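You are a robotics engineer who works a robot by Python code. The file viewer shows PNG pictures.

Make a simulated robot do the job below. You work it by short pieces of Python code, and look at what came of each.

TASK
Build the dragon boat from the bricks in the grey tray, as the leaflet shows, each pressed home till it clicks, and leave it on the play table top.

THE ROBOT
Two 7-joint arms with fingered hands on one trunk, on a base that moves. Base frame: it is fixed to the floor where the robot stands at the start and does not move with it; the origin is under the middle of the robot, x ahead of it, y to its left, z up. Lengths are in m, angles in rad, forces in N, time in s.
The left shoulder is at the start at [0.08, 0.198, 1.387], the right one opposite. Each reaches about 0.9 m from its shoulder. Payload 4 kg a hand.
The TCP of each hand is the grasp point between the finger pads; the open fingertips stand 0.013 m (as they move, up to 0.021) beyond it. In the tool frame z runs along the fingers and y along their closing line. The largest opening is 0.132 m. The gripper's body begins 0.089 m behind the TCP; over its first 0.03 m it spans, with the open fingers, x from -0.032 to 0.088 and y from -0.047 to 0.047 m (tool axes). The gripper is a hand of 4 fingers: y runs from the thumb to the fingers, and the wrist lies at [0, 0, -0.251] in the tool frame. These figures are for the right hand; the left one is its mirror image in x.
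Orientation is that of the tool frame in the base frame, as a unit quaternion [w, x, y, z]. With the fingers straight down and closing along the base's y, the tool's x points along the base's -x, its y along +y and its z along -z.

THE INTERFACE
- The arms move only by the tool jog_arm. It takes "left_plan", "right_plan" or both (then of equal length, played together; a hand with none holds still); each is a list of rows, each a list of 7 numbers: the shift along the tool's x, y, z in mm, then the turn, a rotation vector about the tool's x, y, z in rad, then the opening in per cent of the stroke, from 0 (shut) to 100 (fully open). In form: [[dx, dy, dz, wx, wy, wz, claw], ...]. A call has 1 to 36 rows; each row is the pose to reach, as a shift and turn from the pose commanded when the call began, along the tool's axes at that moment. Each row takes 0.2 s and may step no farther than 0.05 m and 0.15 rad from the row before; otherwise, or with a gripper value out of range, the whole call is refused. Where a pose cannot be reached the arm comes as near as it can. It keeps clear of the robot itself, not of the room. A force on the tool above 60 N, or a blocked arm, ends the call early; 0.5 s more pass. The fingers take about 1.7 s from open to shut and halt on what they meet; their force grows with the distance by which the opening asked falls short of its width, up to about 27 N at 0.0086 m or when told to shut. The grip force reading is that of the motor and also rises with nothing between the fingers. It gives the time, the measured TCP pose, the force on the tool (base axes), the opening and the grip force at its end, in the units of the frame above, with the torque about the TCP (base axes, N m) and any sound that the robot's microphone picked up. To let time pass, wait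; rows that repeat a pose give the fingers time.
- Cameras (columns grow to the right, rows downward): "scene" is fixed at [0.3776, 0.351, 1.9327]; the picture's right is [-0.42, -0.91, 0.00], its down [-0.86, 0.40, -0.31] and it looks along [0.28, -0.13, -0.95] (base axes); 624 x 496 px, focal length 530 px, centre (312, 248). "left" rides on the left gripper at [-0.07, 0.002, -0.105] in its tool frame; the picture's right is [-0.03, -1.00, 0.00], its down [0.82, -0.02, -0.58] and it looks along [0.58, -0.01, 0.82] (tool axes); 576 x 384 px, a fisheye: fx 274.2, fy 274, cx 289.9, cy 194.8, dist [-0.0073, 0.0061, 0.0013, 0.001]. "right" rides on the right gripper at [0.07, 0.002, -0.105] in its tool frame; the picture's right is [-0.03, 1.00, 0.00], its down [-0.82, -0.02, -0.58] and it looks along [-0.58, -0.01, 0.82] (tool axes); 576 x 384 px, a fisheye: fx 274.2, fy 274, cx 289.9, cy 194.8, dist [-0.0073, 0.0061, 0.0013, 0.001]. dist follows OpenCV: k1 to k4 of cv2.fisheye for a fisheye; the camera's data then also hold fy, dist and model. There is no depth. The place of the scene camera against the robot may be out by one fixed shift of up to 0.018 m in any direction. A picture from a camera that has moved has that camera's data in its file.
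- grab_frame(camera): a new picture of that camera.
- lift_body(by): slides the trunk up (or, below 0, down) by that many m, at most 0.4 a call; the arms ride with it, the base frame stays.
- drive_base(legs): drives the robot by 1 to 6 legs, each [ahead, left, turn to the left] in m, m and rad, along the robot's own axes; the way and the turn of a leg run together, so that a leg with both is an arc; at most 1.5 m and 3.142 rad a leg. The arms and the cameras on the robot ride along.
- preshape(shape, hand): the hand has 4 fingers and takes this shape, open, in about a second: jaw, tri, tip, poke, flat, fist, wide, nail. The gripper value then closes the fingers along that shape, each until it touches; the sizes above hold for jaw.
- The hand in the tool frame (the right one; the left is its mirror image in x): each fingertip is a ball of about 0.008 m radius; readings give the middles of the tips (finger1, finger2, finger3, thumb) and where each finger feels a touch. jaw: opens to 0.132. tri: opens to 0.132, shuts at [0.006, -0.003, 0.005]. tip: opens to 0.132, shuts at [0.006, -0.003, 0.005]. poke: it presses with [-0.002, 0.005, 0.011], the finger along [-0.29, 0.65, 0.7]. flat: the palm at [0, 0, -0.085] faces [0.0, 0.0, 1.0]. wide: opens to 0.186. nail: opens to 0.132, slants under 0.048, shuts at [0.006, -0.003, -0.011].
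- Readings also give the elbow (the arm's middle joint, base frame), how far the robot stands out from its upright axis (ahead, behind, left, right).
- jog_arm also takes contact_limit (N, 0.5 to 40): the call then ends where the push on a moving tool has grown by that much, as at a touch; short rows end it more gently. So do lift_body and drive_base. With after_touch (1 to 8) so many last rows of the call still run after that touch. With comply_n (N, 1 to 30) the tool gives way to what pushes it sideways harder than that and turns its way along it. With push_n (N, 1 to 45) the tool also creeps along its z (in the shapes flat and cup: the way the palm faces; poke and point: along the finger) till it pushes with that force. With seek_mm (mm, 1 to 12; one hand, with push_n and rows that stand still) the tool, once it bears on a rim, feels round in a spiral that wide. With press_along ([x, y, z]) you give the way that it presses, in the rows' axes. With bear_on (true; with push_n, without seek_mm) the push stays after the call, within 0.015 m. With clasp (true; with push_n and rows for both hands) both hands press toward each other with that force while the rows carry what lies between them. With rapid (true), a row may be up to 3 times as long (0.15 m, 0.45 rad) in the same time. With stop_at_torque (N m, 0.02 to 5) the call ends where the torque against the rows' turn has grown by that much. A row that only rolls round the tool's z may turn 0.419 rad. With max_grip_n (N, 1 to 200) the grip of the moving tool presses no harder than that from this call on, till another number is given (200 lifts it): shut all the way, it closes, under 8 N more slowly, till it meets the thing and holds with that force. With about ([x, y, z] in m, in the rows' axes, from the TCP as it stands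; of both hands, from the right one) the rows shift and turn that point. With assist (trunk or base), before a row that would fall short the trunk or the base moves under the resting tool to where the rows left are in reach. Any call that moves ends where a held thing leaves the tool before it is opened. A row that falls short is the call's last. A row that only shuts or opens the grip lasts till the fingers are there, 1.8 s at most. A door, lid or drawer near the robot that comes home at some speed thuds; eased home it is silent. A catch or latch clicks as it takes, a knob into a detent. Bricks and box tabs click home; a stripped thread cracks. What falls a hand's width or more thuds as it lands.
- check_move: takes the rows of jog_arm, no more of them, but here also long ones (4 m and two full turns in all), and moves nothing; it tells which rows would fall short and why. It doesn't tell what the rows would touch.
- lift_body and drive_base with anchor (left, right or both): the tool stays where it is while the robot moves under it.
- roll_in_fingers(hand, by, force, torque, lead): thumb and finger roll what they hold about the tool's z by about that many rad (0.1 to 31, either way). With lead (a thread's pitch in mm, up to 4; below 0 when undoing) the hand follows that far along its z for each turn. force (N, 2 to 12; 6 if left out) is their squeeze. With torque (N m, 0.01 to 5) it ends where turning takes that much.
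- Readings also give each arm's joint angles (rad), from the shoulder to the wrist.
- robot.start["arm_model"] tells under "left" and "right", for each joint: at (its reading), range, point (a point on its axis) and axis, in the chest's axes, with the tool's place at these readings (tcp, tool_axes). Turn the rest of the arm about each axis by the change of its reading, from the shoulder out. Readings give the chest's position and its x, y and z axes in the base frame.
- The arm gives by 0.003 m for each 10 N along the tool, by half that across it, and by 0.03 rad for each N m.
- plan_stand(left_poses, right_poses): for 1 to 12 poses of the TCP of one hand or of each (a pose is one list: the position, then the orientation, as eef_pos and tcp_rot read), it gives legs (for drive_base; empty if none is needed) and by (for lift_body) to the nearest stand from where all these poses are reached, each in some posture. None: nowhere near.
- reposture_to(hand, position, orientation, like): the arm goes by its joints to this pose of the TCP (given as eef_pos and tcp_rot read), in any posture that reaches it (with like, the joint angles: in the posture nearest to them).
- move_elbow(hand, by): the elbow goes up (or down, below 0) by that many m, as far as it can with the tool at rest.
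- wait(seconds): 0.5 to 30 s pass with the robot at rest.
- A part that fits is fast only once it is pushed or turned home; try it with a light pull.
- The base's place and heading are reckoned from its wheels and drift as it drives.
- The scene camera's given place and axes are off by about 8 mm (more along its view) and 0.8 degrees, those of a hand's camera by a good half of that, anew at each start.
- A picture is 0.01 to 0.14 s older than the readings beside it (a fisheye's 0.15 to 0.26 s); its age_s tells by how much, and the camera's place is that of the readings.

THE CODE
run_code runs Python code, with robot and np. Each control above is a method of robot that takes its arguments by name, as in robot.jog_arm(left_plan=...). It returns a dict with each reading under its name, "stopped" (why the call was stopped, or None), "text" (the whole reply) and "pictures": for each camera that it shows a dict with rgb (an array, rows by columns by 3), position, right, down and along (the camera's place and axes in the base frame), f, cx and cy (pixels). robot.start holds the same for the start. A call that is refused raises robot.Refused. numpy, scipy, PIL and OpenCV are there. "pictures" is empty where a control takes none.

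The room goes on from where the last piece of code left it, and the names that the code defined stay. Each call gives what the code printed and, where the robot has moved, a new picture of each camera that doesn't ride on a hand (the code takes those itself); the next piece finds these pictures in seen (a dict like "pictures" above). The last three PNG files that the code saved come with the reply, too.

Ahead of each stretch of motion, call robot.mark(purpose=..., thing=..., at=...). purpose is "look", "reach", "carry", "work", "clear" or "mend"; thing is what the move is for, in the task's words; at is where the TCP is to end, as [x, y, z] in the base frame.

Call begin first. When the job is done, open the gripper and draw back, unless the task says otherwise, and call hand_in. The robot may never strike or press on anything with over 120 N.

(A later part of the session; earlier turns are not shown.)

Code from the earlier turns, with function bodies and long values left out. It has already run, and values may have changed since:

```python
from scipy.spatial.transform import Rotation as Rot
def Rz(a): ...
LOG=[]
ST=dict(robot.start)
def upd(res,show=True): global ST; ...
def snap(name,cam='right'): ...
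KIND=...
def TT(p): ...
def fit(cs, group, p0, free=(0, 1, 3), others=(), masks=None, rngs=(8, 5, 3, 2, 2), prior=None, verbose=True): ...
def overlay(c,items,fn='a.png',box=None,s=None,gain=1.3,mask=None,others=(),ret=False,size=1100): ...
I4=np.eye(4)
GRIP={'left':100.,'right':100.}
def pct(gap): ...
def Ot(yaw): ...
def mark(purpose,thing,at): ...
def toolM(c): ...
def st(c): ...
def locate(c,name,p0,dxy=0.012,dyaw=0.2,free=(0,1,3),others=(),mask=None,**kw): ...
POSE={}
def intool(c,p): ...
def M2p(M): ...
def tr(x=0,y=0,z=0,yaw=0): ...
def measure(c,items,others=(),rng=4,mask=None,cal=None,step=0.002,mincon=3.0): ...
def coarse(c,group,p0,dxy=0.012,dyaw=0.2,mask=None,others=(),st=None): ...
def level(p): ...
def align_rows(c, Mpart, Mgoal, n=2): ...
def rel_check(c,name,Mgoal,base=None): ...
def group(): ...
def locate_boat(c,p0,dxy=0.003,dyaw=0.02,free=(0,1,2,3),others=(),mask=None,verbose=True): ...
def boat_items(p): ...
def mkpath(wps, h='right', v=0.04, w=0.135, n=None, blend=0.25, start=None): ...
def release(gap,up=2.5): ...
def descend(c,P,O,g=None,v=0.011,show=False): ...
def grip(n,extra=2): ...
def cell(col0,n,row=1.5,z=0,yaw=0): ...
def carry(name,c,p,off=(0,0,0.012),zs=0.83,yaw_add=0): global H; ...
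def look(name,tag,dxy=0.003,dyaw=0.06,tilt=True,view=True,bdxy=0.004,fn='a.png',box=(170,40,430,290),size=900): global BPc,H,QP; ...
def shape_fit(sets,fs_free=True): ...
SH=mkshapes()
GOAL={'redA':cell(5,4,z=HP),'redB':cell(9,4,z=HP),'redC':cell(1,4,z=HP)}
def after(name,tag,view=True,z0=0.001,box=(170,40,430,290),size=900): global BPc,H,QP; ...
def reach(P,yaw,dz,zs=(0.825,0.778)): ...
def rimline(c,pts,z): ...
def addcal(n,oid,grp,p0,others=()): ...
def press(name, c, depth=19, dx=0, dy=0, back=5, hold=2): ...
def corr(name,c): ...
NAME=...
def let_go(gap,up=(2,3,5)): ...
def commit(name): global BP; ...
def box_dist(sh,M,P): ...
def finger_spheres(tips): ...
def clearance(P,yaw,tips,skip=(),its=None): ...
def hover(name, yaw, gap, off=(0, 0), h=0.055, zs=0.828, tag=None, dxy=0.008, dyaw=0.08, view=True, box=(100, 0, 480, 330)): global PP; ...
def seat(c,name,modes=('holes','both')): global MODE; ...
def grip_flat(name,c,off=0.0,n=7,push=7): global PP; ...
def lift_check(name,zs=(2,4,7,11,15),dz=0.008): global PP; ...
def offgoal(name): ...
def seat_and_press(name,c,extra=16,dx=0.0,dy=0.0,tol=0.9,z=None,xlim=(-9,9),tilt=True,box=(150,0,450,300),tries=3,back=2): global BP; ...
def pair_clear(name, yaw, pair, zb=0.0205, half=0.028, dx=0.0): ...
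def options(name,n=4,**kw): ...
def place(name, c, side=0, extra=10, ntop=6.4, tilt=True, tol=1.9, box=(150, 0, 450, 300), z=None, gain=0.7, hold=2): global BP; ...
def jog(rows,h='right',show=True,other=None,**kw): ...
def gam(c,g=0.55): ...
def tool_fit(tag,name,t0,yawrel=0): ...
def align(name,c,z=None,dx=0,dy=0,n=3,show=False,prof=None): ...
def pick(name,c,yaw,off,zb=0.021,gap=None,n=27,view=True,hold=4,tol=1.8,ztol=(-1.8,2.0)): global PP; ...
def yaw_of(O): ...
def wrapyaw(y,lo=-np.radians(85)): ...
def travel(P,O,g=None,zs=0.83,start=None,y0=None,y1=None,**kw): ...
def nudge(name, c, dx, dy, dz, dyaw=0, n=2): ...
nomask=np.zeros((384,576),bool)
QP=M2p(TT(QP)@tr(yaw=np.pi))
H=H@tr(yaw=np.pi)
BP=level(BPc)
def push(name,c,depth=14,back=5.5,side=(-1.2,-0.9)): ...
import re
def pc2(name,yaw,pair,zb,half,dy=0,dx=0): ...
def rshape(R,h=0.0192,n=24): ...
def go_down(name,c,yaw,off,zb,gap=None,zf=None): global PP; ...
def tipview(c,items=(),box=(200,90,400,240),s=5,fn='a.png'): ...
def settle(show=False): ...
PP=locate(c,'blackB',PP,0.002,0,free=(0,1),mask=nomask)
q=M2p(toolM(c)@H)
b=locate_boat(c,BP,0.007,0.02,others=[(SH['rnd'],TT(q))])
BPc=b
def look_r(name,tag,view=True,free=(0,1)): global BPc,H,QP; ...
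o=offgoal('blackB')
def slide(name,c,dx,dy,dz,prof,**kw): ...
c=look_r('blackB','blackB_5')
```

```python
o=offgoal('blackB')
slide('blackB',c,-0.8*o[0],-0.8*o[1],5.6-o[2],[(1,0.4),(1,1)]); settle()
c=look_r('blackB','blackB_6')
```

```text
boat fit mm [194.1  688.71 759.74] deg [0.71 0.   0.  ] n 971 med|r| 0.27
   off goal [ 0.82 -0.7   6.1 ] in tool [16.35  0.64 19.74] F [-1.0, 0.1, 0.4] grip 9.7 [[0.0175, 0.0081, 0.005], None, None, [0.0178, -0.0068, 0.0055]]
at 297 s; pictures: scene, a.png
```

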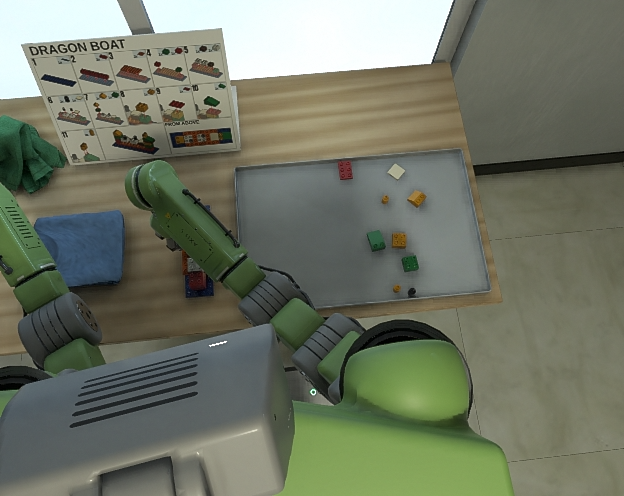

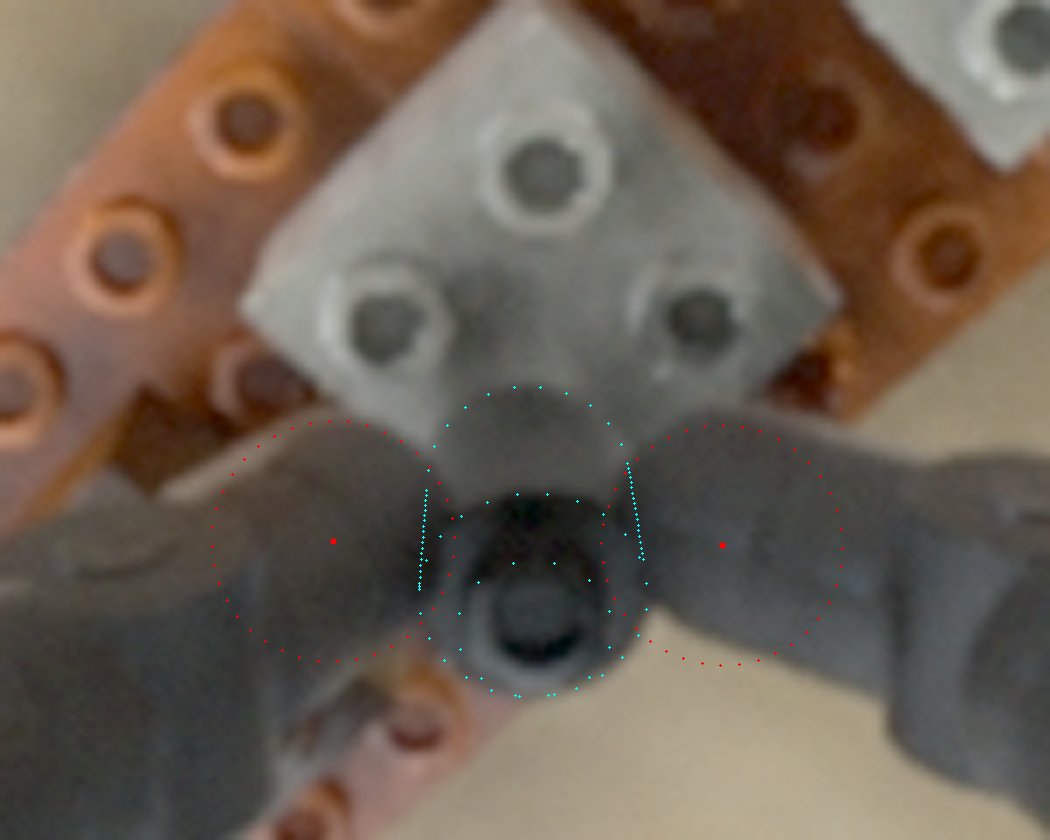

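```python
o=offgoal('blackB')
slide('blackB',c,-0.8*o[0],-0.6*o[1],2.8-o[2],[(1,0.4),(1,1)]); settle()
c=look_r('blackB','blackB_7'); o=offgoal('blackB')
if np.hypot(o[0],o[1])<1.0:
    clk=push('blackB',c,depth=o[2]+5,back=o[2]+0.5,side=(-0.5,-0.4)); settle(); c=look_r('blackB','blackB_8',free=(0,1,2))
```

```text
boat fit mm [193.73 687.41 758.52] deg [0.75 0.   0.  ] n 957 med|r| 0.25
   off goal [0.23 0.16 3.01] in tool [15.74  0.42 19.74] F [0.0, -0.7, 1.5] grip 10.1 [[0.0172, 0.0082, 0.0042], None, None, [0.0168, -0.0069, 0.0043]]
clock: 299.3 | right_force: [-0.7, -0.4, 1.1] | right_moment: [0.01, 0.01, 0.01] | right_finger_gap: 0.0071 | right_finger_force: 21.9 | right_fingertips: [[0.0179, 0.0115, 0.0034], [-0.0183, 0.0054, 0.0042], [-0.0179, -0.0056, 0.004], [0.0192, -0.0115, 0.004]] | right_touch: [[0.0169, 0.008, 0.0042], -, -, [0.0167, -0.0071, 0.0042]] | right joints allow a turn about the tool's z of: [2.269, -3.84] | heard: click | stops so far: 1
   tcp(table) [0.2114 0.7062 0.8296] yaw 26.96 zaxis [ 0.0053 -0.0049 -1.    ] q [-0.677, 0.485, 0.236, 1.056, 2.353, 2.215, 0.684]
CLICK
boat fit mm [194.56 688.72 760.29] deg [0.71 0.   0.  ] n 912 med|r| 0.29
   off goal [-1.19 -1.18  3.05] in tool [17.01  0.76 15.84] F [-1.0, -0.7, 1.6] grip 9.8 [[0.0174, 0.008, 0.004], None, None, [0.0167, -0.0072, 0.0056]]
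at 300 s; pictures: scene, a.png
```

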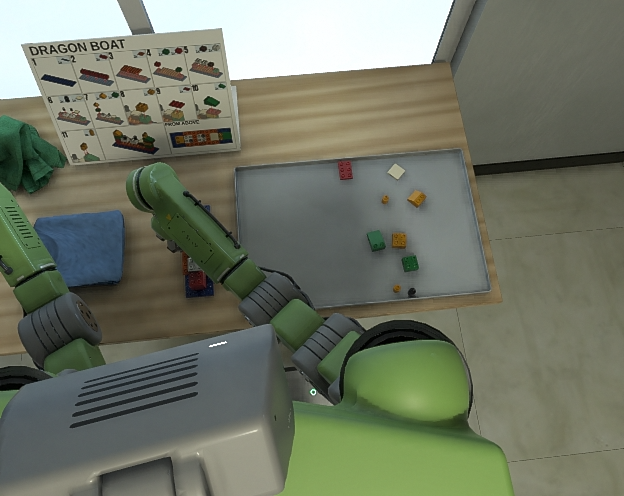

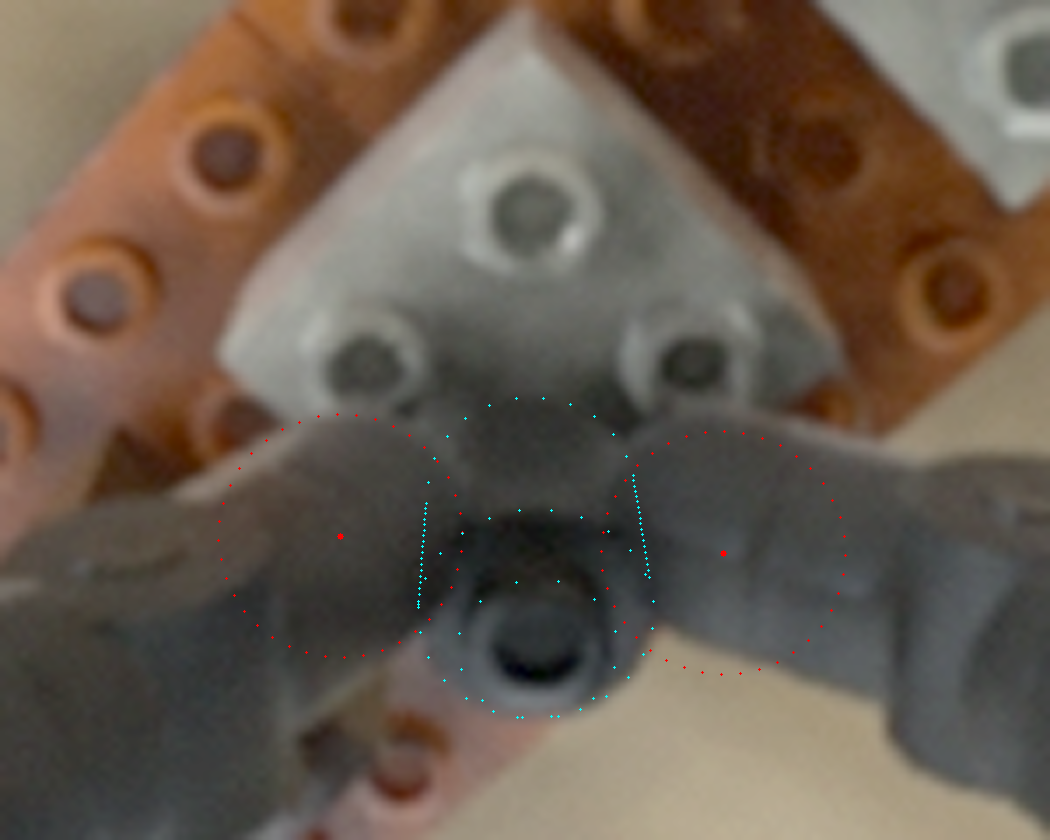

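```python
LAST='blackB'; commit('blackB')
let_go(0.0225,up=(0.5,1,3))
def hover(name,yaw,gap,off=(0,0),h=0.055,zs=0.828,tag=None,dxy=0.008,dyaw=0.08,view=True,box=(100,0,480,330),rest=True):
    global PP
    P=POSE[name][:3]+Rz(yaw)@[off[0],off[1],0]+[0,0,h]; mark('reach',NAME[name],P-[0,0,h-0.019])
    travel(P,Ot(yaw),pct(gap),zs=zs,show=False)
    if rest: settle()
    c=snap(tag or name+'_0'); sh=SH[KIND[name]]
    PP=locate(c,name,POSE[name],dxy,0 if sh.rnd else dyaw,free=(0,1) if sh.rnd else (0,1,3)); PP=locate(c,name,PP,0,free=(0,1,2) if sh.rnd else (0,1,2,3),prior=[1,1,0.002,1,1,1])
    print(intool(c,PP),'gap',ST['right_finger_gap'],'q',ST['right_joint angles'])
    if view: overlay(gam(c,0.7),[(sh,TT(PP))],'a.png',gain=1.2,box=box,size=1000)
    return c
c=hover('blackA',np.radians(11),0.0225,off=(0.018,0),zs=0.86,h=0.048,box=(160,20,440,260))
pc_=locate(c,'coneB',np.r_[POSE['coneB'][:2],PP[2],0,0,0],0.005,0,free=(0,1)); pg_=locate(c,'greenB',np.r_[POSE['greenB'][:2],PP[2],POSE['greenB'][3:]],0.005,0.04,free=(0,1,2,3))
```

```text
blackA fit mm [ 44.74 205.21 763.49] deg [1.03 0.   0.  ] n 57 med|r| 0.3
blackA fit mm [ 43.87 205.02 765.76] deg [1.03 0.   0.  ] n 57 med|r| 0.23
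(array([22.2 ,  0.72, 44.98]), array([ 0.04, -0.1 , 10.13])) gap 0.0228 q [0.585, -0.487, 0.738, 1.618, 2.239, 2.388, -0.084]
coneB fit mm [ 50.71 245.04 765.76] deg [0. 0. 0.] n 6 med|r| 0.48
greenB fit mm [112.05 199.31 762.28] deg [-83.99   0.     0.  ] n 78 med|r| 0.13
at 307 s; pictures: scene, a.png
```

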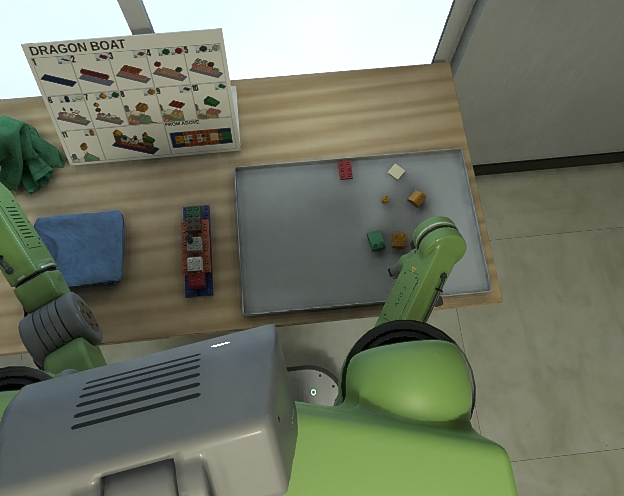

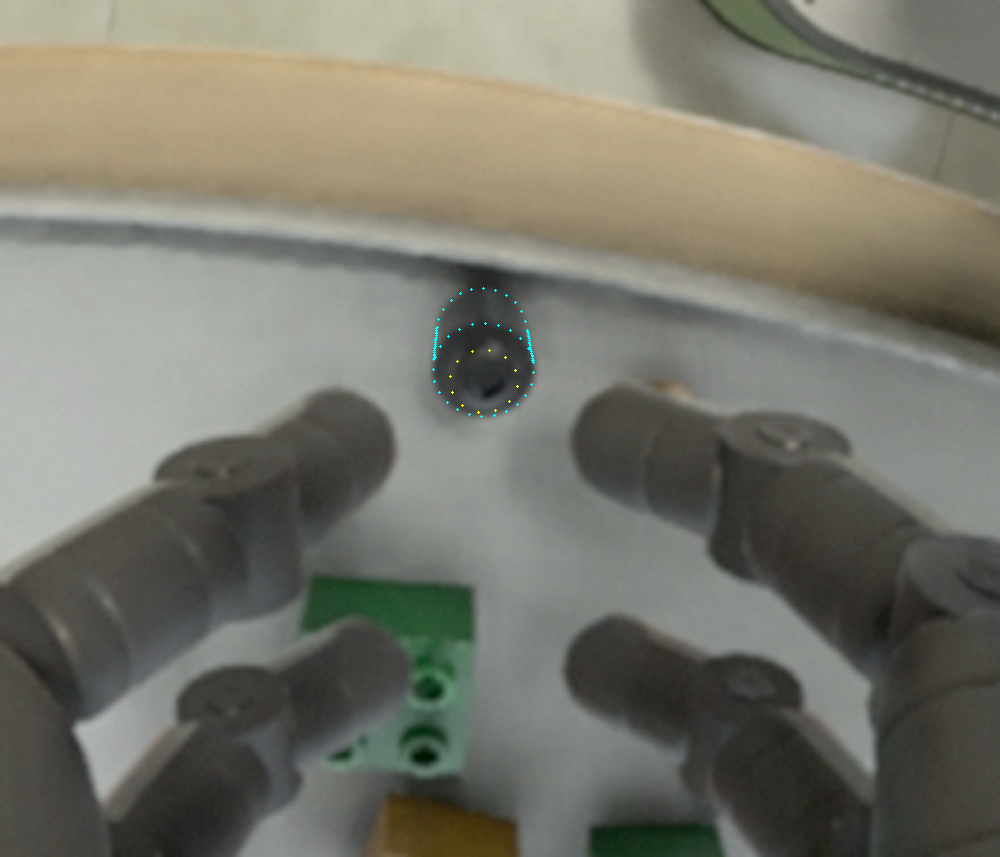

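```python
PP=locate(c,'blackA',np.r_[PP[:2],0.7628,0,0,0],0,free=(0,1))
POSE['blackA'][:2]=PP[:2]; POSE['coneB'][:2]=PP[:2]+[0.0097,0.0335]; POSE['greenB'][:2]=pg_[:2]; POSE['greenB'][3]=pg_[3]
for y in(7,9,11,13,15): print(y,pc2('blackA',np.radians(y),1,0.021,0.0194),pc2('blackA',np.radians(y),1,0.021,0.0194,dy=-0.0015))
yw=np.radians(11)
descend(c,PP[:3]+Rz(yw)@[0.018,-0.001,0]+[0,0,0.031],Ot(yw)); settle()
c=snap('blackA_1'); pg_=locate(c,'greenB',pg_,0.003,0.02,free=(0,1,2,3)); PP=locate(c,'blackA',np.r_[PP[:2],pg_[2],0,0,0],0.004,0,free=(0,1)); print(intool(c,PP))
tipview(c,[(SH['rnd'],TT(PP)),(SH['rnd'],tr(*(PP[:3]+[0.0097,0.0335,0])))])
```

```text
blackA fit mm [ 45.01 205.27 762.8 ] deg [0. 0. 0.] n 57 med|r| 0.33
7 [('coneB', -0.4), ('wall', 5.4)] [('coneB', 0.2), ('wall', 5.6)]
9 [('coneB', 0.3), ('wall', 4.7)] [('coneB', 0.9), ('wall', 4.9)]
11 [('coneB', 1.1), ('wall', 3.9)] [('coneB', 1.6), ('wall', 4.2)]
13 [('coneB', 1.9), ('wall', 3.2)] [('coneB', 2.4), ('wall', 3.5)]
15 [('wall', 2.5), ('coneB', 2.7)] [('wall', 2.9), ('greenB', 2.9), ('coneB', 3.2)]
greenB fit mm [111.57 199.15 762.24] deg [-83.89   0.     0.  ] n 76 med|r| 0.21
blackA fit mm [ 44.68 205.18 762.24] deg [0. 0. 0.] n 55 med|r| 0.52
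(array([16.62,  1.25, 31.43]), array([ 0.06, -0.16, 11.22]))
at 308 s; pictures: scene, a.png
```

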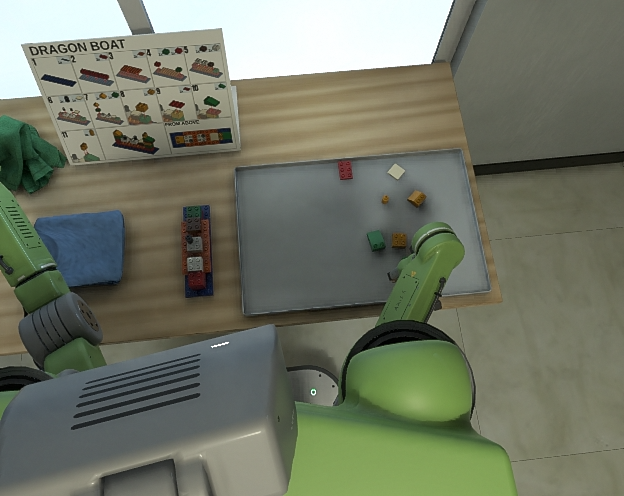

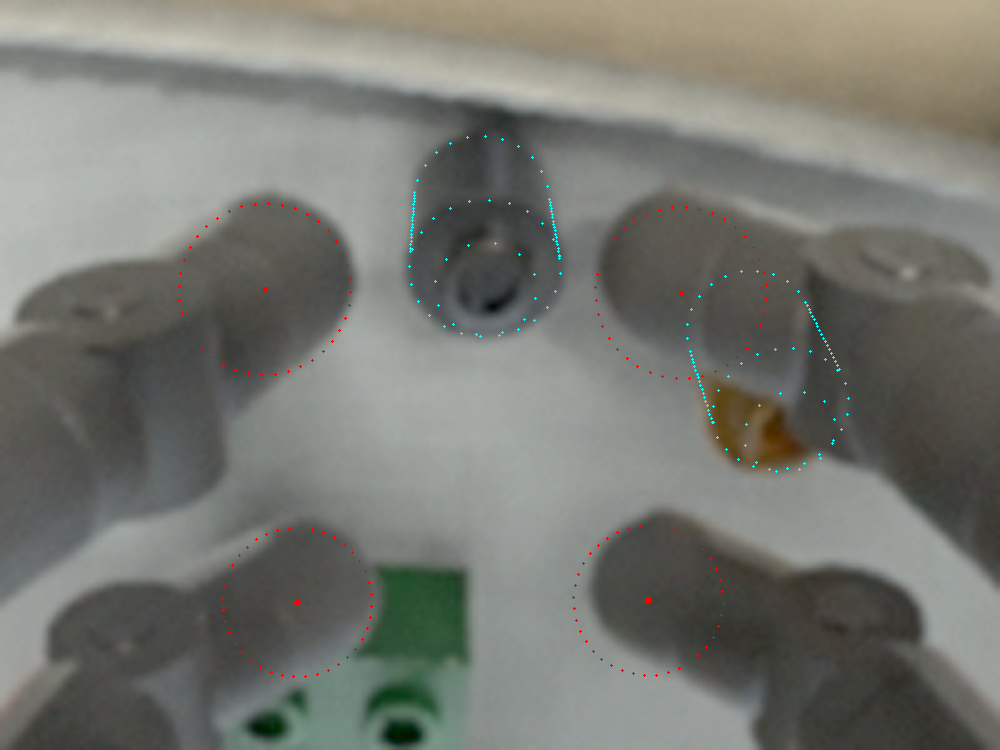

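```python
g=GRIP['right']; w=-np.radians(2); pv=np.array([18,1,0.]); d=np.array([-1.1,0,0])+pv-Rot.from_rotvec([0,0,w]).apply(pv)
jog([[d[0],d[1],4,0,0,w,g],[d[0],d[1],10,0,0,w,g]],show=False); settle()
c=snap('blackA_1b'); pg_=locate(c,'greenB',pg_,0.003,0.02,free=(0,1,2,3)); PP=locate(c,'blackA',np.r_[PP[:2],pg_[2],0,0,0],0.004,0,free=(0,1)); t,_=intool(c,PP); print(t)
if 17.0<t[0]<20.0 and 18.5<t[2]<22.8:
    jog([[0,0,0,0,0,0,0]]*4,max_grip_n=22); settle(True)
    c=snap('blackA_2'); PP=locate(c,'blackA',PP,0.002,0,free=(0,1),mask=nomask); print(intool(c,PP))
tipview(c,[(SH['rnd'],TT(PP))])
```

```text
greenB fit mm [111.51 199.21 762.15] deg [-83.9   0.    0. ] n 75 med|r| 0.16
blackA fit mm [ 44.53 205.13 762.15] deg [0. 0. 0.] n 55 med|r| 0.4
[17.77  1.79 20.87]
clock: 311.4 | right_force: [0.2, -0.2, 0.4] | right_mean force: [-0.36, 0.01, 0.27] | right_moment: [0.0, 0.01, 0.03] | right_finger_gap: 0.0084 | right_finger_force: 22.3 | right_fingertips: [[0.018, 0.0116, 0.0042], [-0.0182, 0.0042, 0.0045], [-0.0185, -0.0037, 0.0043], [0.0193, -0.0139, 0.0042]] | right_touch: [[0.0183, 0.0069, 0.005], -, -, [0.0177, -0.0077, 0.0045]] | right joints allow a turn about the tool's z of: [3.142, -2.967] | stops so far: 1
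   tcp(table) [0.0611 0.2073 0.7838] yaw -6.07 zaxis [ 0.0019 -0.0021 -1.    ] q [0.593, -0.463, 0.648, 1.616, 2.332, 2.255, -0.035]
clock: 311.9 | right_force: [-0.4, -0.1, 0.6] | right_mean force: [-0.01, 0.11, 0.37] | right_moment: [0.0, -0.03, 0.01] | right_finger_gap: 0.0084 | right_finger_force: 21.7 | right_fingertips: [[0.0181, 0.0128, 0.0048], [-0.0182, 0.0042, 0.0045], [-0.0185, -0.0037, 0.0043], [0.0193, -0.0139, 0.0042]] | right_touch: [[0.0182, 0.0069, 0.0051], -, -, [0.0181, -0.0077, 0.0038]] | stops so far: 1
   tcp(table) [0.0611 0.2073 0.7839] yaw -6.07 zaxis [ 0.0019 -0.0021 -1.    ] q [0.593, -0.463, 0.648, 1.616, 2.332, 2.255, -0.035]
blackA fit mm [ 46.01 203.4  762.15] deg [0. 0. 0.] n 40 med|r| 0.32
(array([16.73, -0.24, 20.88]), array([-0.16,  0.24, 13.03]))
at 312 s; pictures: scene, a.png
```

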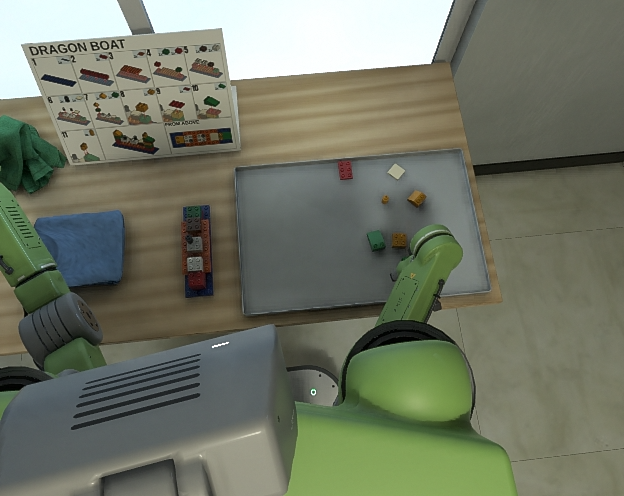

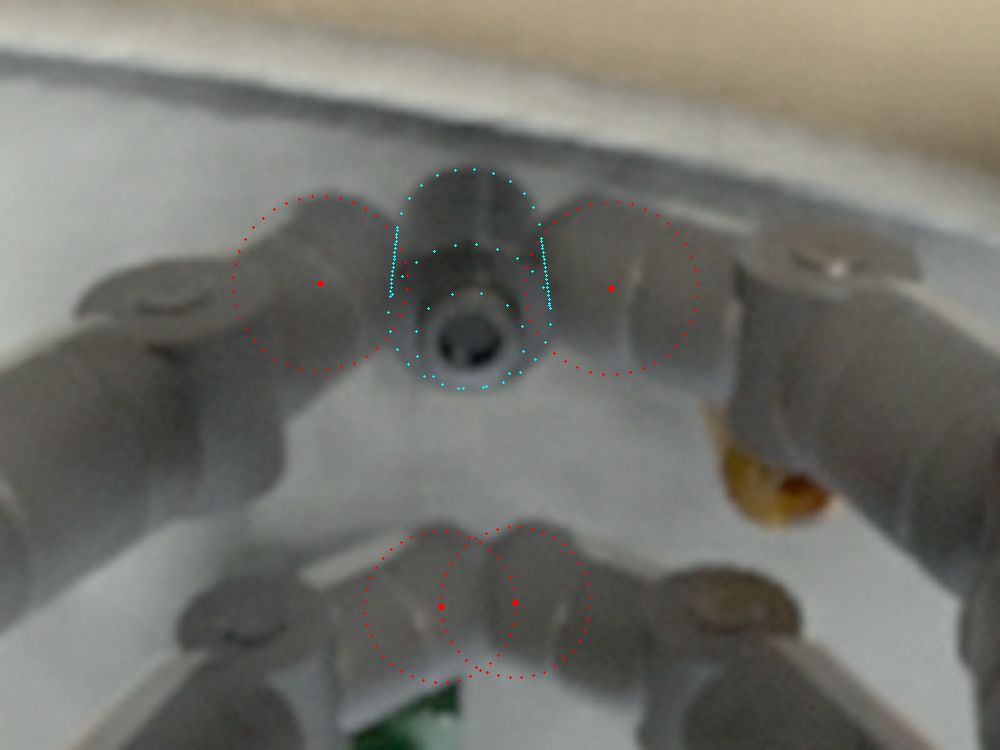

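```python
PP[3]=yaw_of(st(c)[1])+np.radians(45)
mark('carry',NAME['blackA'],(TT(BP)@GOAL['blackA'])[:3,3]+[0.012,-0.012,0.02])
carry('blackA',c,PP,off=(-0.002,-0.001,0.013),zs=0.855); settle()
c=look_r('blackA','blackA_4')
overlay(c,boat_items(BPc)+[(SH['rnd'],TT(QP))],'b.png',gain=1.5,box=(120,0,480,280),size=1000)
```

```text
target yaw -44.3
clock: 316.4 | right_force: [-0.6, 0.0, 0.3] | right_moment: [-0.02, -0.01, 0.0] | right_finger_gap: 0.008 | right_finger_force: 9.6 | right_fingertips: [[0.0181, 0.0128, 0.0048], [-0.0173, 0.0067, 0.004], [-0.0183, -0.0047, 0.0047], [0.0191, -0.0139, 0.0054]] | right_touch: [[0.017, 0.0076, 0.0053], -, -, [0.017, -0.008, 0.005]] | right joints allow a turn about the tool's z of: [0.873, -5.411] | stops so far: 1
   tcp(table) [0.1681 0.6697 0.8469] yaw -63.44 zaxis [ 0.0017 -0.0011 -1.    ] q [-0.675, 0.361, 0.113, 1.477, 2.126, 2.539, 2.032]
boat fit mm [191.29 691.32 759.54] deg [0.81 0.   0.  ] n 689 med|r| 0.26
   off goal [ 2.4  -1.84 14.26] in tool [16.15 -0.26 20.88] F [0.5, 0.5, 0.0] grip 9.9 [[0.0171, 0.0071, 0.0056], None, None, [0.0179, -0.008, 0.0055]]
at 317 s; pictures: scene, a.png, b.png
```

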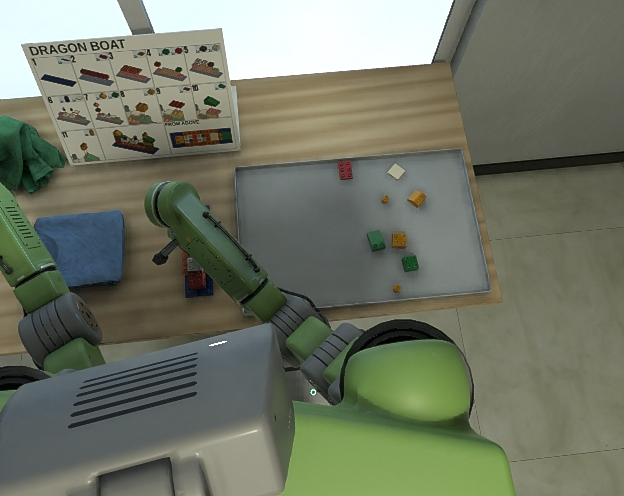

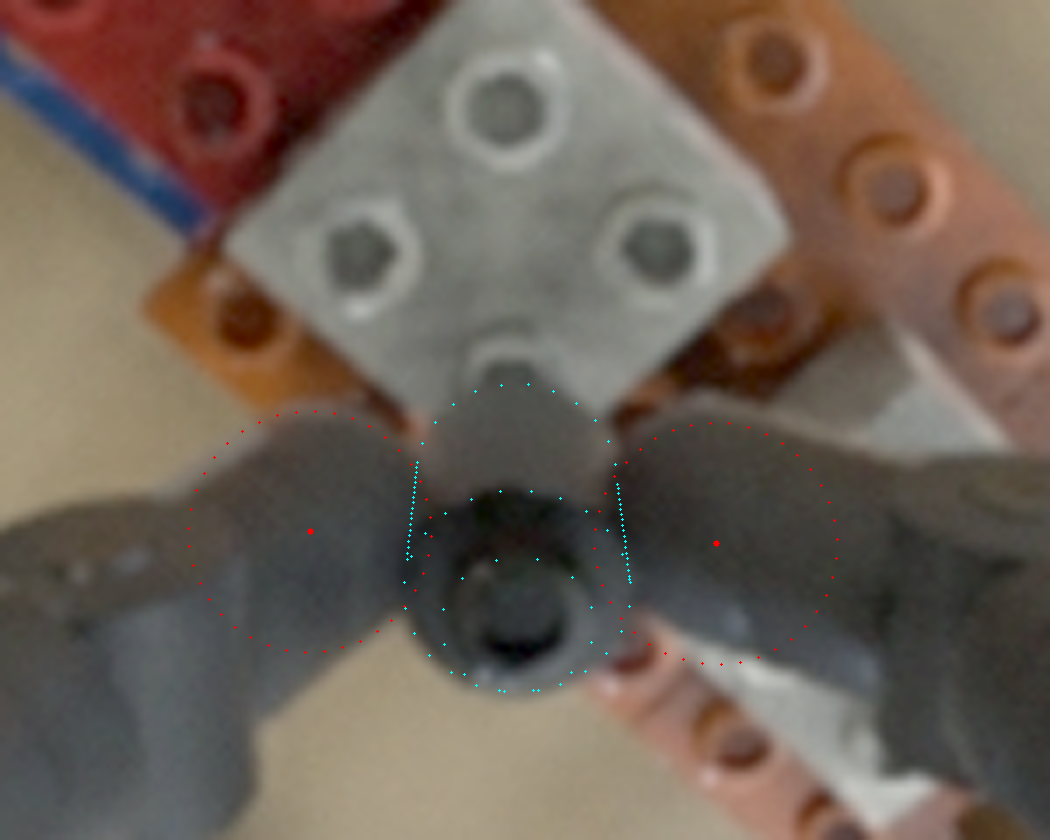

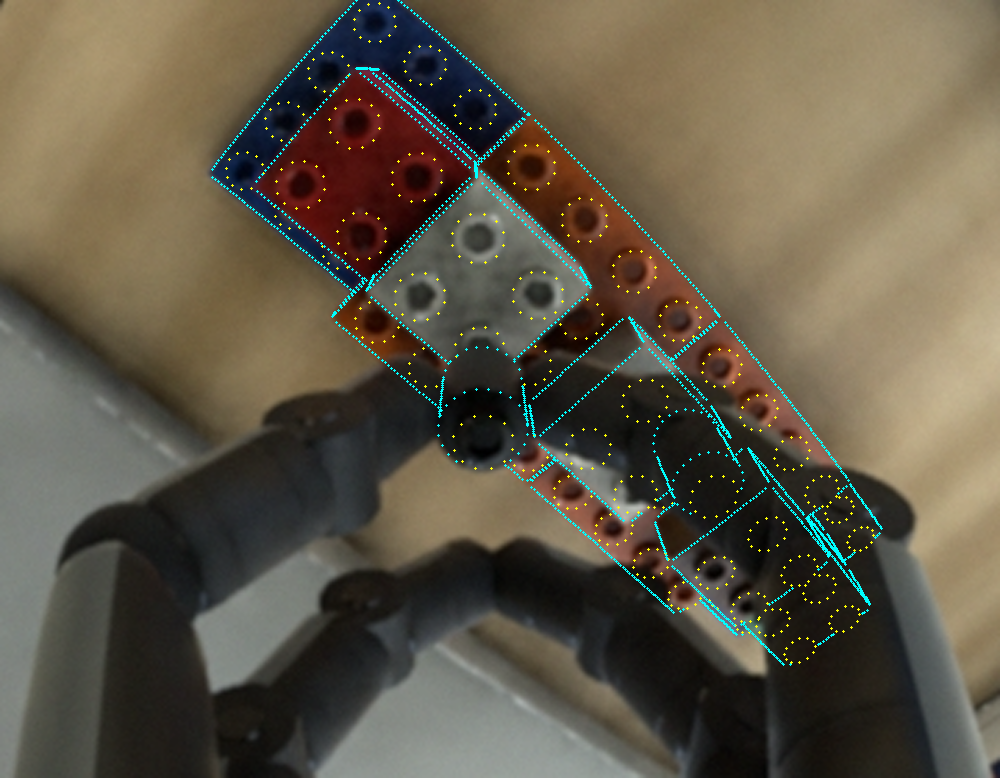

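```python
def fit_on(name,c,lk,extra=5,side=(-0.5,-0.4),tol=1.0,z1=5.8,yawc=True):
    # lower to just above the studs, then onto them, then press; lk(tag) measures
    for i in range(5):
        o=offgoal(name); lat=np.hypot(o[0],o[1]); F=ST['right_force'][2]; dy=0 if SH[KIND[name]].rnd or not yawc else -0.8*o[3]
        if o[2]<4.3 and lat<tol: break
        if o[2]>8: move(name,c,-0.9*o[0],-0.9*o[1],z1-o[2],dy,[(0.7,0.15),(1,0.6),(1,1)])
        elif o[2]>4.9 and lat<1.7: move(name,c,-0.8*o[0],-0.7*o[1],2.9-o[2],dy,[(1,0.4),(1,1)])
        else: move(name,c,-0.8*o[0],-0.75*o[1],max(0,5.2-o[2])+max(F,0)/2.5 if F>1.5 else min(0,5.2-o[2]),dy,[(0.5,1),(1,1)])
        settle(); c=lk(f'{name}_f{i}')
    else: print('not aligned'); return c,None
    clk=push(name,c,depth=o[2]+extra,back=o[2]+0.5,side=side); settle(); return c,clk
def move(name,c,dx,dy,dz,dyaw,prof,**kw):
    d=toolM(c)[:3,:3].T@Rz(BPc[3])@[dx,dy,0]; g=GRIP['right']; w=-np.radians(dyaw)
    pv=(np.linalg.inv(toolM(c))@TT(QP))[:3,3]*1000; d=d+pv-Rot.from_rotvec([0,0,w]).apply(pv)
    return jog([[d[0]*a,d[1]*a,-dz*b,0,0,w*a,g] for a,b in prof],show=False,**kw)
c,clk=fit_on('blackA',c,lambda t:look_r('blackA',t,view=False))
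c=look_r('blackA','blackA_p',free=(0,1,2))
```

```text
boat fit mm [191.83 691.13 760.45] deg [0.75 0.   0.  ] n 734 med|r| 0.23
   off goal [-0.36 -0.99  5.12] in tool [15.82 -0.05 20.88] F [0.0, -0.3, 0.3] grip 9.8 [[0.0173, 0.0068, 0.0058], None, None, [0.0175, -0.0081, 0.005]]
boat fit mm [190.98 690.99 760.12] deg [0.77 0.   0.  ] n 705 med|r| 0.22
   off goal [-0.44 -1.05  2.51] in tool [15.73 -0.08 20.88] F [0.0, -0.5, -0.1] grip 9.8 [[0.0173, 0.0065, 0.0046], None, None, [0.0168, -0.008, 0.0046]]
boat fit mm [190.99 690.99 760.16] deg [0.77 0.   0.  ] n 699 med|r| 0.24
   off goal [-0.5  -1.08  2.47] in tool [15.74 -0.13 20.88] F [0.4, -0.1, 0.4] grip 9.8 [[0.0162, 0.0065, 0.0048], None, None, [0.017, -0.0079, 0.0046]]
boat fit mm [191.13 691.87 760.12] deg [0.69 0.   0.  ] n 713 med|r| 0.23
   off goal [ 0.97 -0.21  1.82] in tool [15.19  0.23 20.89] F [-0.2, 0.4, 0.3] grip 9.9 [[0.0166, 0.007, 0.0053], None, None, [0.0169, -0.0083, 0.0049]]
clock: 323.5 | right_force: [0.1, -0.3, -1.3] | right_moment: [-0.05, -0.02, -0.03] | right_finger_gap: 0.0081 | right_finger_force: 10.1 | right_fingertips: [[0.0181, 0.0128, 0.0048], [-0.0173, 0.0067, 0.004], [-0.0183, -0.0047, 0.0047], [0.0191, -0.0129, 0.0046]] | right_touch: [[0.0174, 0.0067, 0.0049], -, -, [0.017, -0.008, 0.0045]] | right joints allow a turn about the tool's z of: [0.873, -5.236] | stops so far: 1
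   tcp(table) [0.1652 0.6725 0.8315] yaw -63.44 zaxis [ 0.  0. -1.] q [-0.684, 0.367, 0.079, 1.468, 2.187, 2.459, 2.101]
no click heard
boat fit mm [190.73 691.83 760.84] deg [0.47 0.   0.  ] n 807 med|r| 0.25
   off goal [0.39 0.53 0.11] in tool [16.4  -0.19 19.26] F [0.5, -0.3, -0.8] grip 10.1 [[0.0173, 0.0069, 0.0054], None, None, [0.0177, -0.0074, 0.0048]]
at 324 s; pictures: scene, a.png
```

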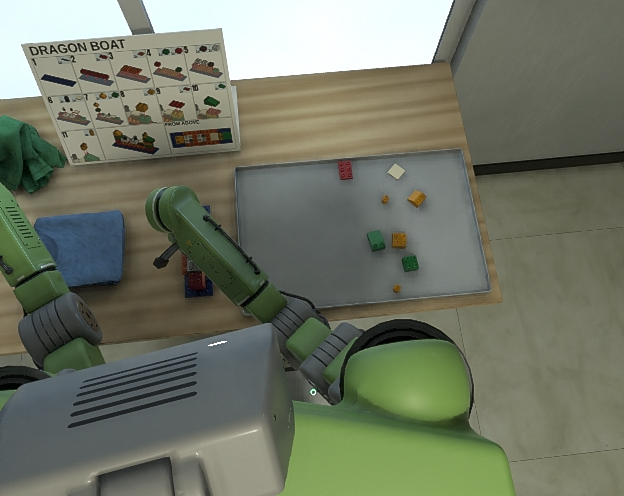

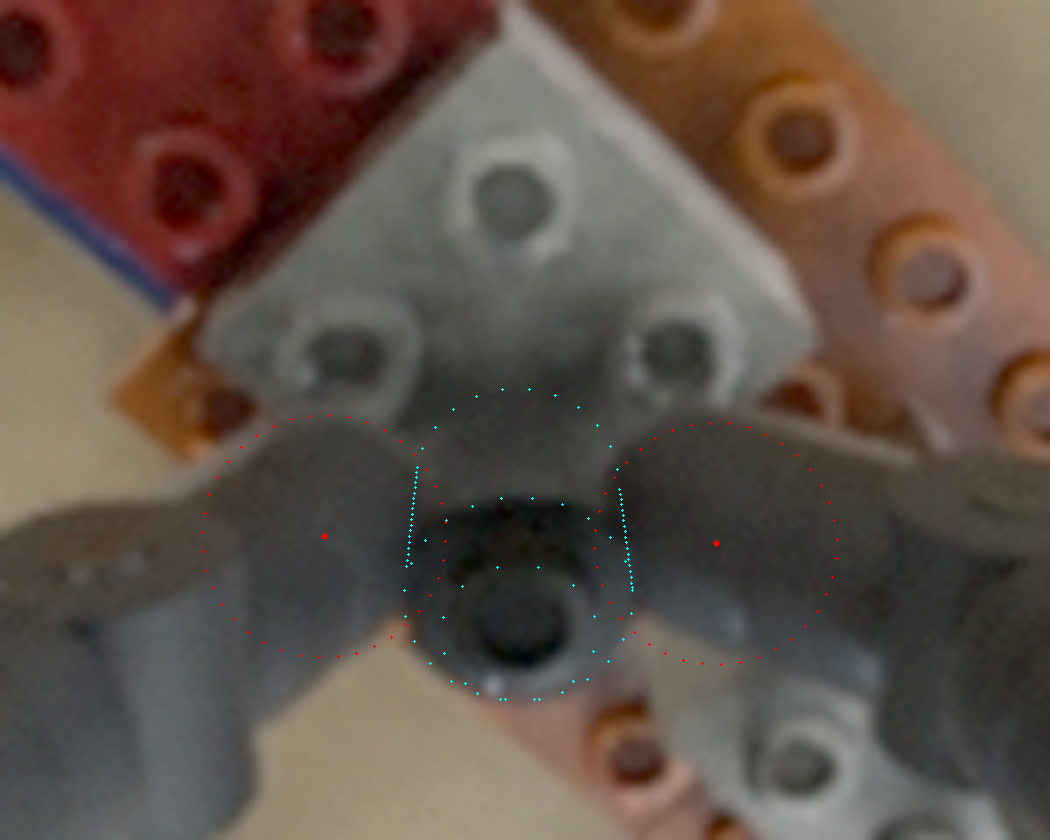

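```python
clk=push('blackA',c,depth=7.5,back=1.0,side=(-0.5,-0.4)); settle()
c=look_r('blackA','blackA_p2',free=(0,1,2))
```

```text
clock: 325.6 | right_force: [0.1, 0.4, -2.0] | right_moment: [-0.02, -0.04, 0.0] | right_finger_gap: 0.0082 | right_finger_force: 10.0 | right_fingertips: [[0.0181, 0.0128, 0.0048], [-0.0173, 0.0067, 0.004], [-0.0183, -0.0047, 0.0047], [0.0191, -0.0129, 0.0046]] | right_touch: [[0.0171, 0.0071, 0.0053], -, -, [0.0175, -0.0086, 0.0048]] | right joints allow a turn about the tool's z of: [0.873, -5.236] | stops so far: 1
   tcp(table) [0.1653 0.6737 0.8318] yaw -63.44 zaxis [ 0.0034 -0.0021 -1.    ] q [-0.684, 0.368, 0.077, 1.464, 2.192, 2.454, 2.107]
no click heard
boat fit mm [192.81 691.73 761.77] deg [0.39 0.   0.  ] n 656 med|r| 0.27
   off goal [0.49 0.8  0.46] in tool [16.22  0.04 18.1 ] F [0.2, 0.3, -0.9] grip 9.9 [[0.0173, 0.0066, 0.0046], None, None, [0.0169, -0.0081, 0.0045]]
at 326 s; pictures: scene, a.png
```

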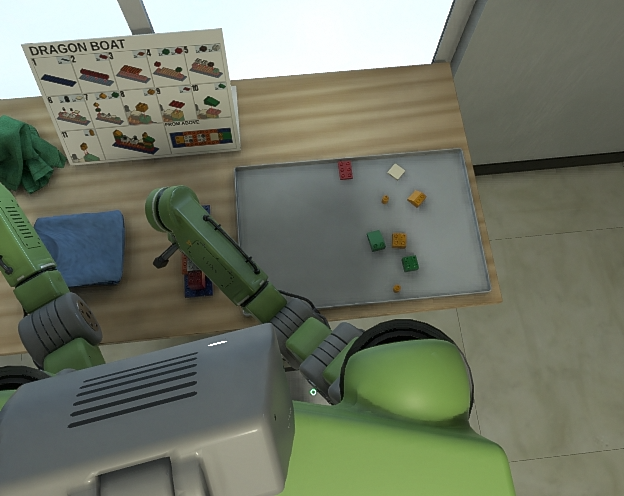

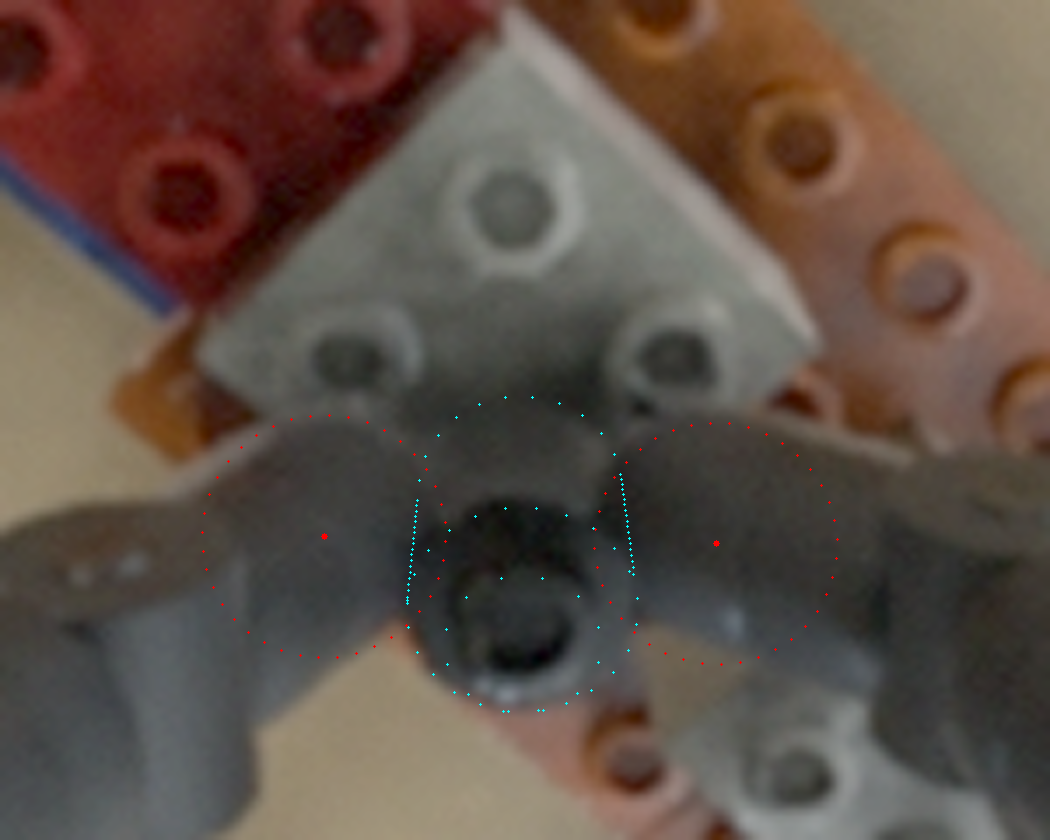

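```python
for t in LOG:
    if 'heard' in t: print(re.search(r'clock: (\S+)',t).group(1),re.search(r'heard: .*',t).group(0),re.search(r'right_force: .*',t).group(0))
print()
for t in LOG[-14:]: print(re.search(r'clock: (\S+)',t).group(1),re.search(r'right_eef_pos: .*',t).group(0),re.search(r'right_force: .*',t).group(0))
```

```text
55.3 heard: click right_force: [-3.6, 2.0, 31.4]
81.2 heard: click right_force: [-8.5, -2.1, 29.7]
100.0 heard: click right_force: [0.5, 0.6, 4.8]
138.8 heard: click right_force: [-0.3, -0.4, 2.7]
158.4 heard: click right_force: [0.7, -0.6, 0.1]
185.2 heard: click right_force: [-1.3, -0.1, 3.4]
220.6 heard: click right_force: [1.3, 0.4, 3.9]
249.7 heard: click right_force: [1.1, -0.7, 7.1]
257.5 heard: click right_force: [0.0, 0.1, -0.8]
280.1 heard: click right_force: [1.2, 1.9, 15.5]
299.3 heard: click right_force: [-0.7, -0.4, 1.1]

316.4 right_eef_pos: [0.8034, 0.4304, 0.8469] right_force: [-0.6, 0.0, 0.3]
316.9 right_eef_pos: [0.8032, 0.4306, 0.8471] right_force: [0.5, 0.5, 0.0]
317.8 right_eef_pos: [0.7997, 0.4322, 0.8376] right_force: [0.2, 0.4, -0.2]
318.3 right_eef_pos: [0.7996, 0.4322, 0.8377] right_force: [0.0, -0.3, 0.3]
319.1 right_eef_pos: [0.799, 0.4325, 0.8351] right_force: [-0.7, 0.2, -0.1]
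319.6 right_eef_pos: [0.7989, 0.4325, 0.8351] right_force: [0.0, -0.5, -0.1]
320.0 right_eef_pos: [0.7989, 0.4325, 0.8351] right_force: [-0.6, 0.8, 0.7]
320.5 right_eef_pos: [0.7989, 0.4325, 0.8351] right_force: [0.4, -0.1, 0.4]
321.3 right_eef_pos: [0.8001, 0.4336, 0.8348] right_force: [0.7, 0.7, -0.2]
321.8 right_eef_pos: [0.8, 0.4335, 0.8348] right_force: [-0.2, 0.4, 0.3]
323.5 right_eef_pos: [0.8016, 0.434, 0.8315] right_force: [0.1, -0.3, -1.3]
324.0 right_eef_pos: [0.8016, 0.434, 0.8317] right_force: [0.5, -0.3, -0.8]
325.6 right_eef_pos: [0.8021, 0.4351, 0.8318] right_force: [0.1, 0.4, -2.0]
326.1 right_eef_pos: [0.8022, 0.4352, 0.8318] right_force: [0.2, 0.3, -0.9]
at 326 s; pictures: none, as the robot has not moved
```

```python
mark('work',NAME['blackA'],st(c)[0])
res=jog([[0,0,3,0,0,0,0],[0,0,6.5,0,0,0,0]]); settle(True); print('click' in res['text'])
c=look_r('blackA','blackA_p3',free=(0,1,2))
```

```text
clock: 326.9 | right_force: [-1.8, -1.5, 6.5] | right_moment: [0.08, 0.11, 0.04] | right_finger_gap: 0.0084 | right_finger_force: 19.6 | right_fingertips: [[0.0183, 0.0108, 0.0055], [-0.0181, 0.0056, 0.0045], [-0.0183, -0.0047, 0.0047], [0.0192, -0.013, 0.0035]] | right_touch: [[0.0164, 0.0066, 0.0053], -, -, [0.0185, -0.0092, 0.0046]] | right joints allow a turn about the tool's z of: [0.873, -5.236] | stops so far: 1
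   tcp(table) [0.1656 0.6729 0.8287] yaw -63.34 zaxis [ 0.0021  0.0034 -1.    ] q [-0.682, 0.374, 0.068, 1.457, 2.211, 2.431, 2.122]
clock: 327.4 | right_force: [-0.8, -0.5, 5.8] | right_mean force: [-1.67, -1.57, 5.63] | right_moment: [0.07, 0.05, 0.05] | right_finger_gap: 0.009 | right_finger_force: 21.9 | right_fingertips: [[0.0176, 0.0115, 0.0039], [-0.0181, 0.0056, 0.0045], [-0.0183, -0.0047, 0.0047], [0.0192, -0.013, 0.0035]] | right_touch: [[0.0178, 0.0072, 0.006], -, -, [0.0176, -0.008, 0.0041]] | stops so far: 1
   tcp(table) [0.1655 0.673  0.8284] yaw -63.34 zaxis [ 0.0021  0.0034 -1.    ] q [-0.682, 0.374, 0.068, 1.457, 2.213, 2.429, 2.122]
False
boat fit mm [191.87 692.7  760.09] deg [0.33 0.   0.  ] n 635 med|r| 0.24
   off goal [-0.78  1.91  2.64] in tool [17.17 -0.14 14.75] F [-0.8, -0.5, 5.8] grip 21.9 [[0.0178, 0.0072, 0.006], None, None, [0.0176, -0.008, 0.0041]]
at 327 s; pictures: scene, a.png
```

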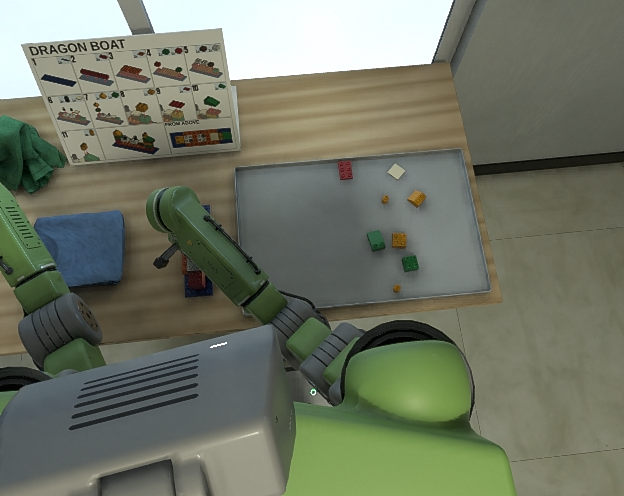

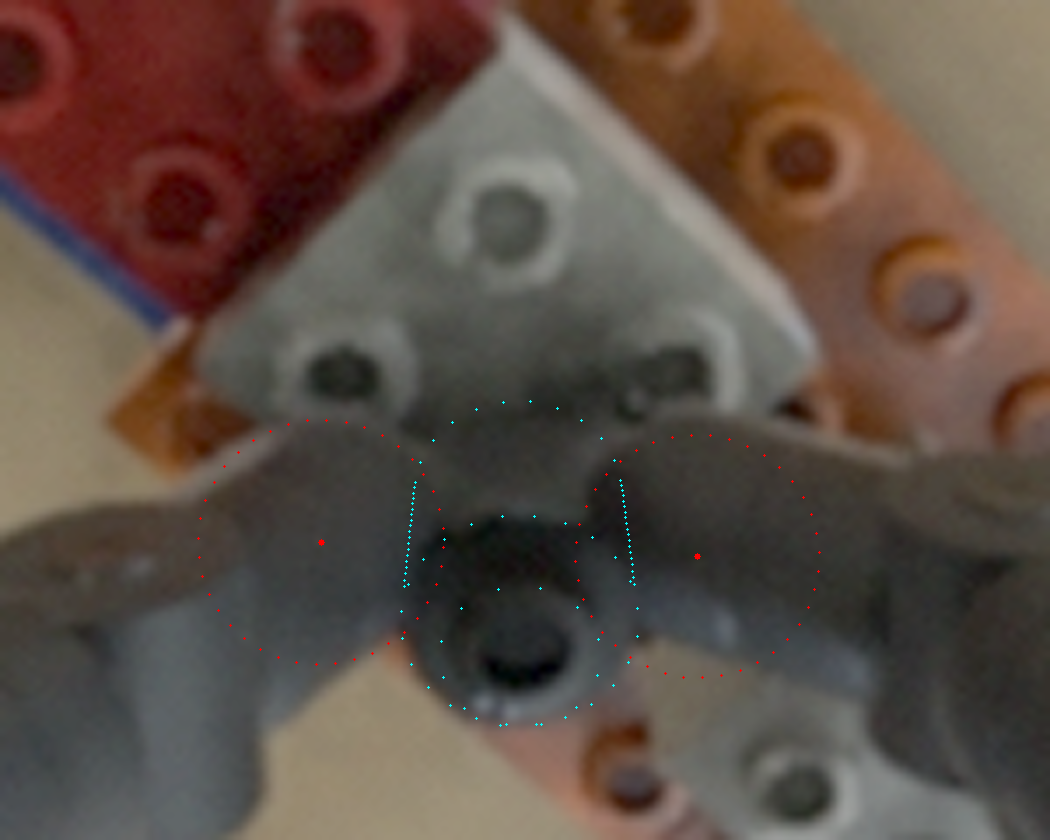

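```python
s=toolM(c)[:3,:3].T@[-0.8,-1.0,0]
res=jog([[0.5*s[0],0.5*s[1],2.5,0,0,0,0],[s[0],s[1],4.5,0,0,0,0],[s[0],s[1],4.5,0,0,0,0]]); print('click' in res['text'])
```

```text
clock: 328.0 | right_force: [-2.9, -2.6, 17.1] | right_moment: [0.26, 0.26, 0.07] | right_finger_gap: 0.0092 | right_finger_force: 22.2 | right_fingertips: [[0.0176, 0.0115, 0.0039], [-0.0181, 0.0056, 0.0045], [-0.0183, -0.0047, 0.0047], [0.0192, -0.013, 0.0035]] | right_touch: [[0.0178, 0.0062, 0.0057], -, -, [0.0186, -0.0101, 0.0069]] | right joints allow a turn about the tool's z of: [0.873, -5.236] | stops so far: 1
   tcp(table) [0.1647 0.673  0.8274] yaw -63.34 zaxis [ 0.0042  0.0068 -1.    ] q [-0.682, 0.374, 0.066, 1.457, 2.224, 2.419, 2.129]
False
at 328 s; pictures: scene
```

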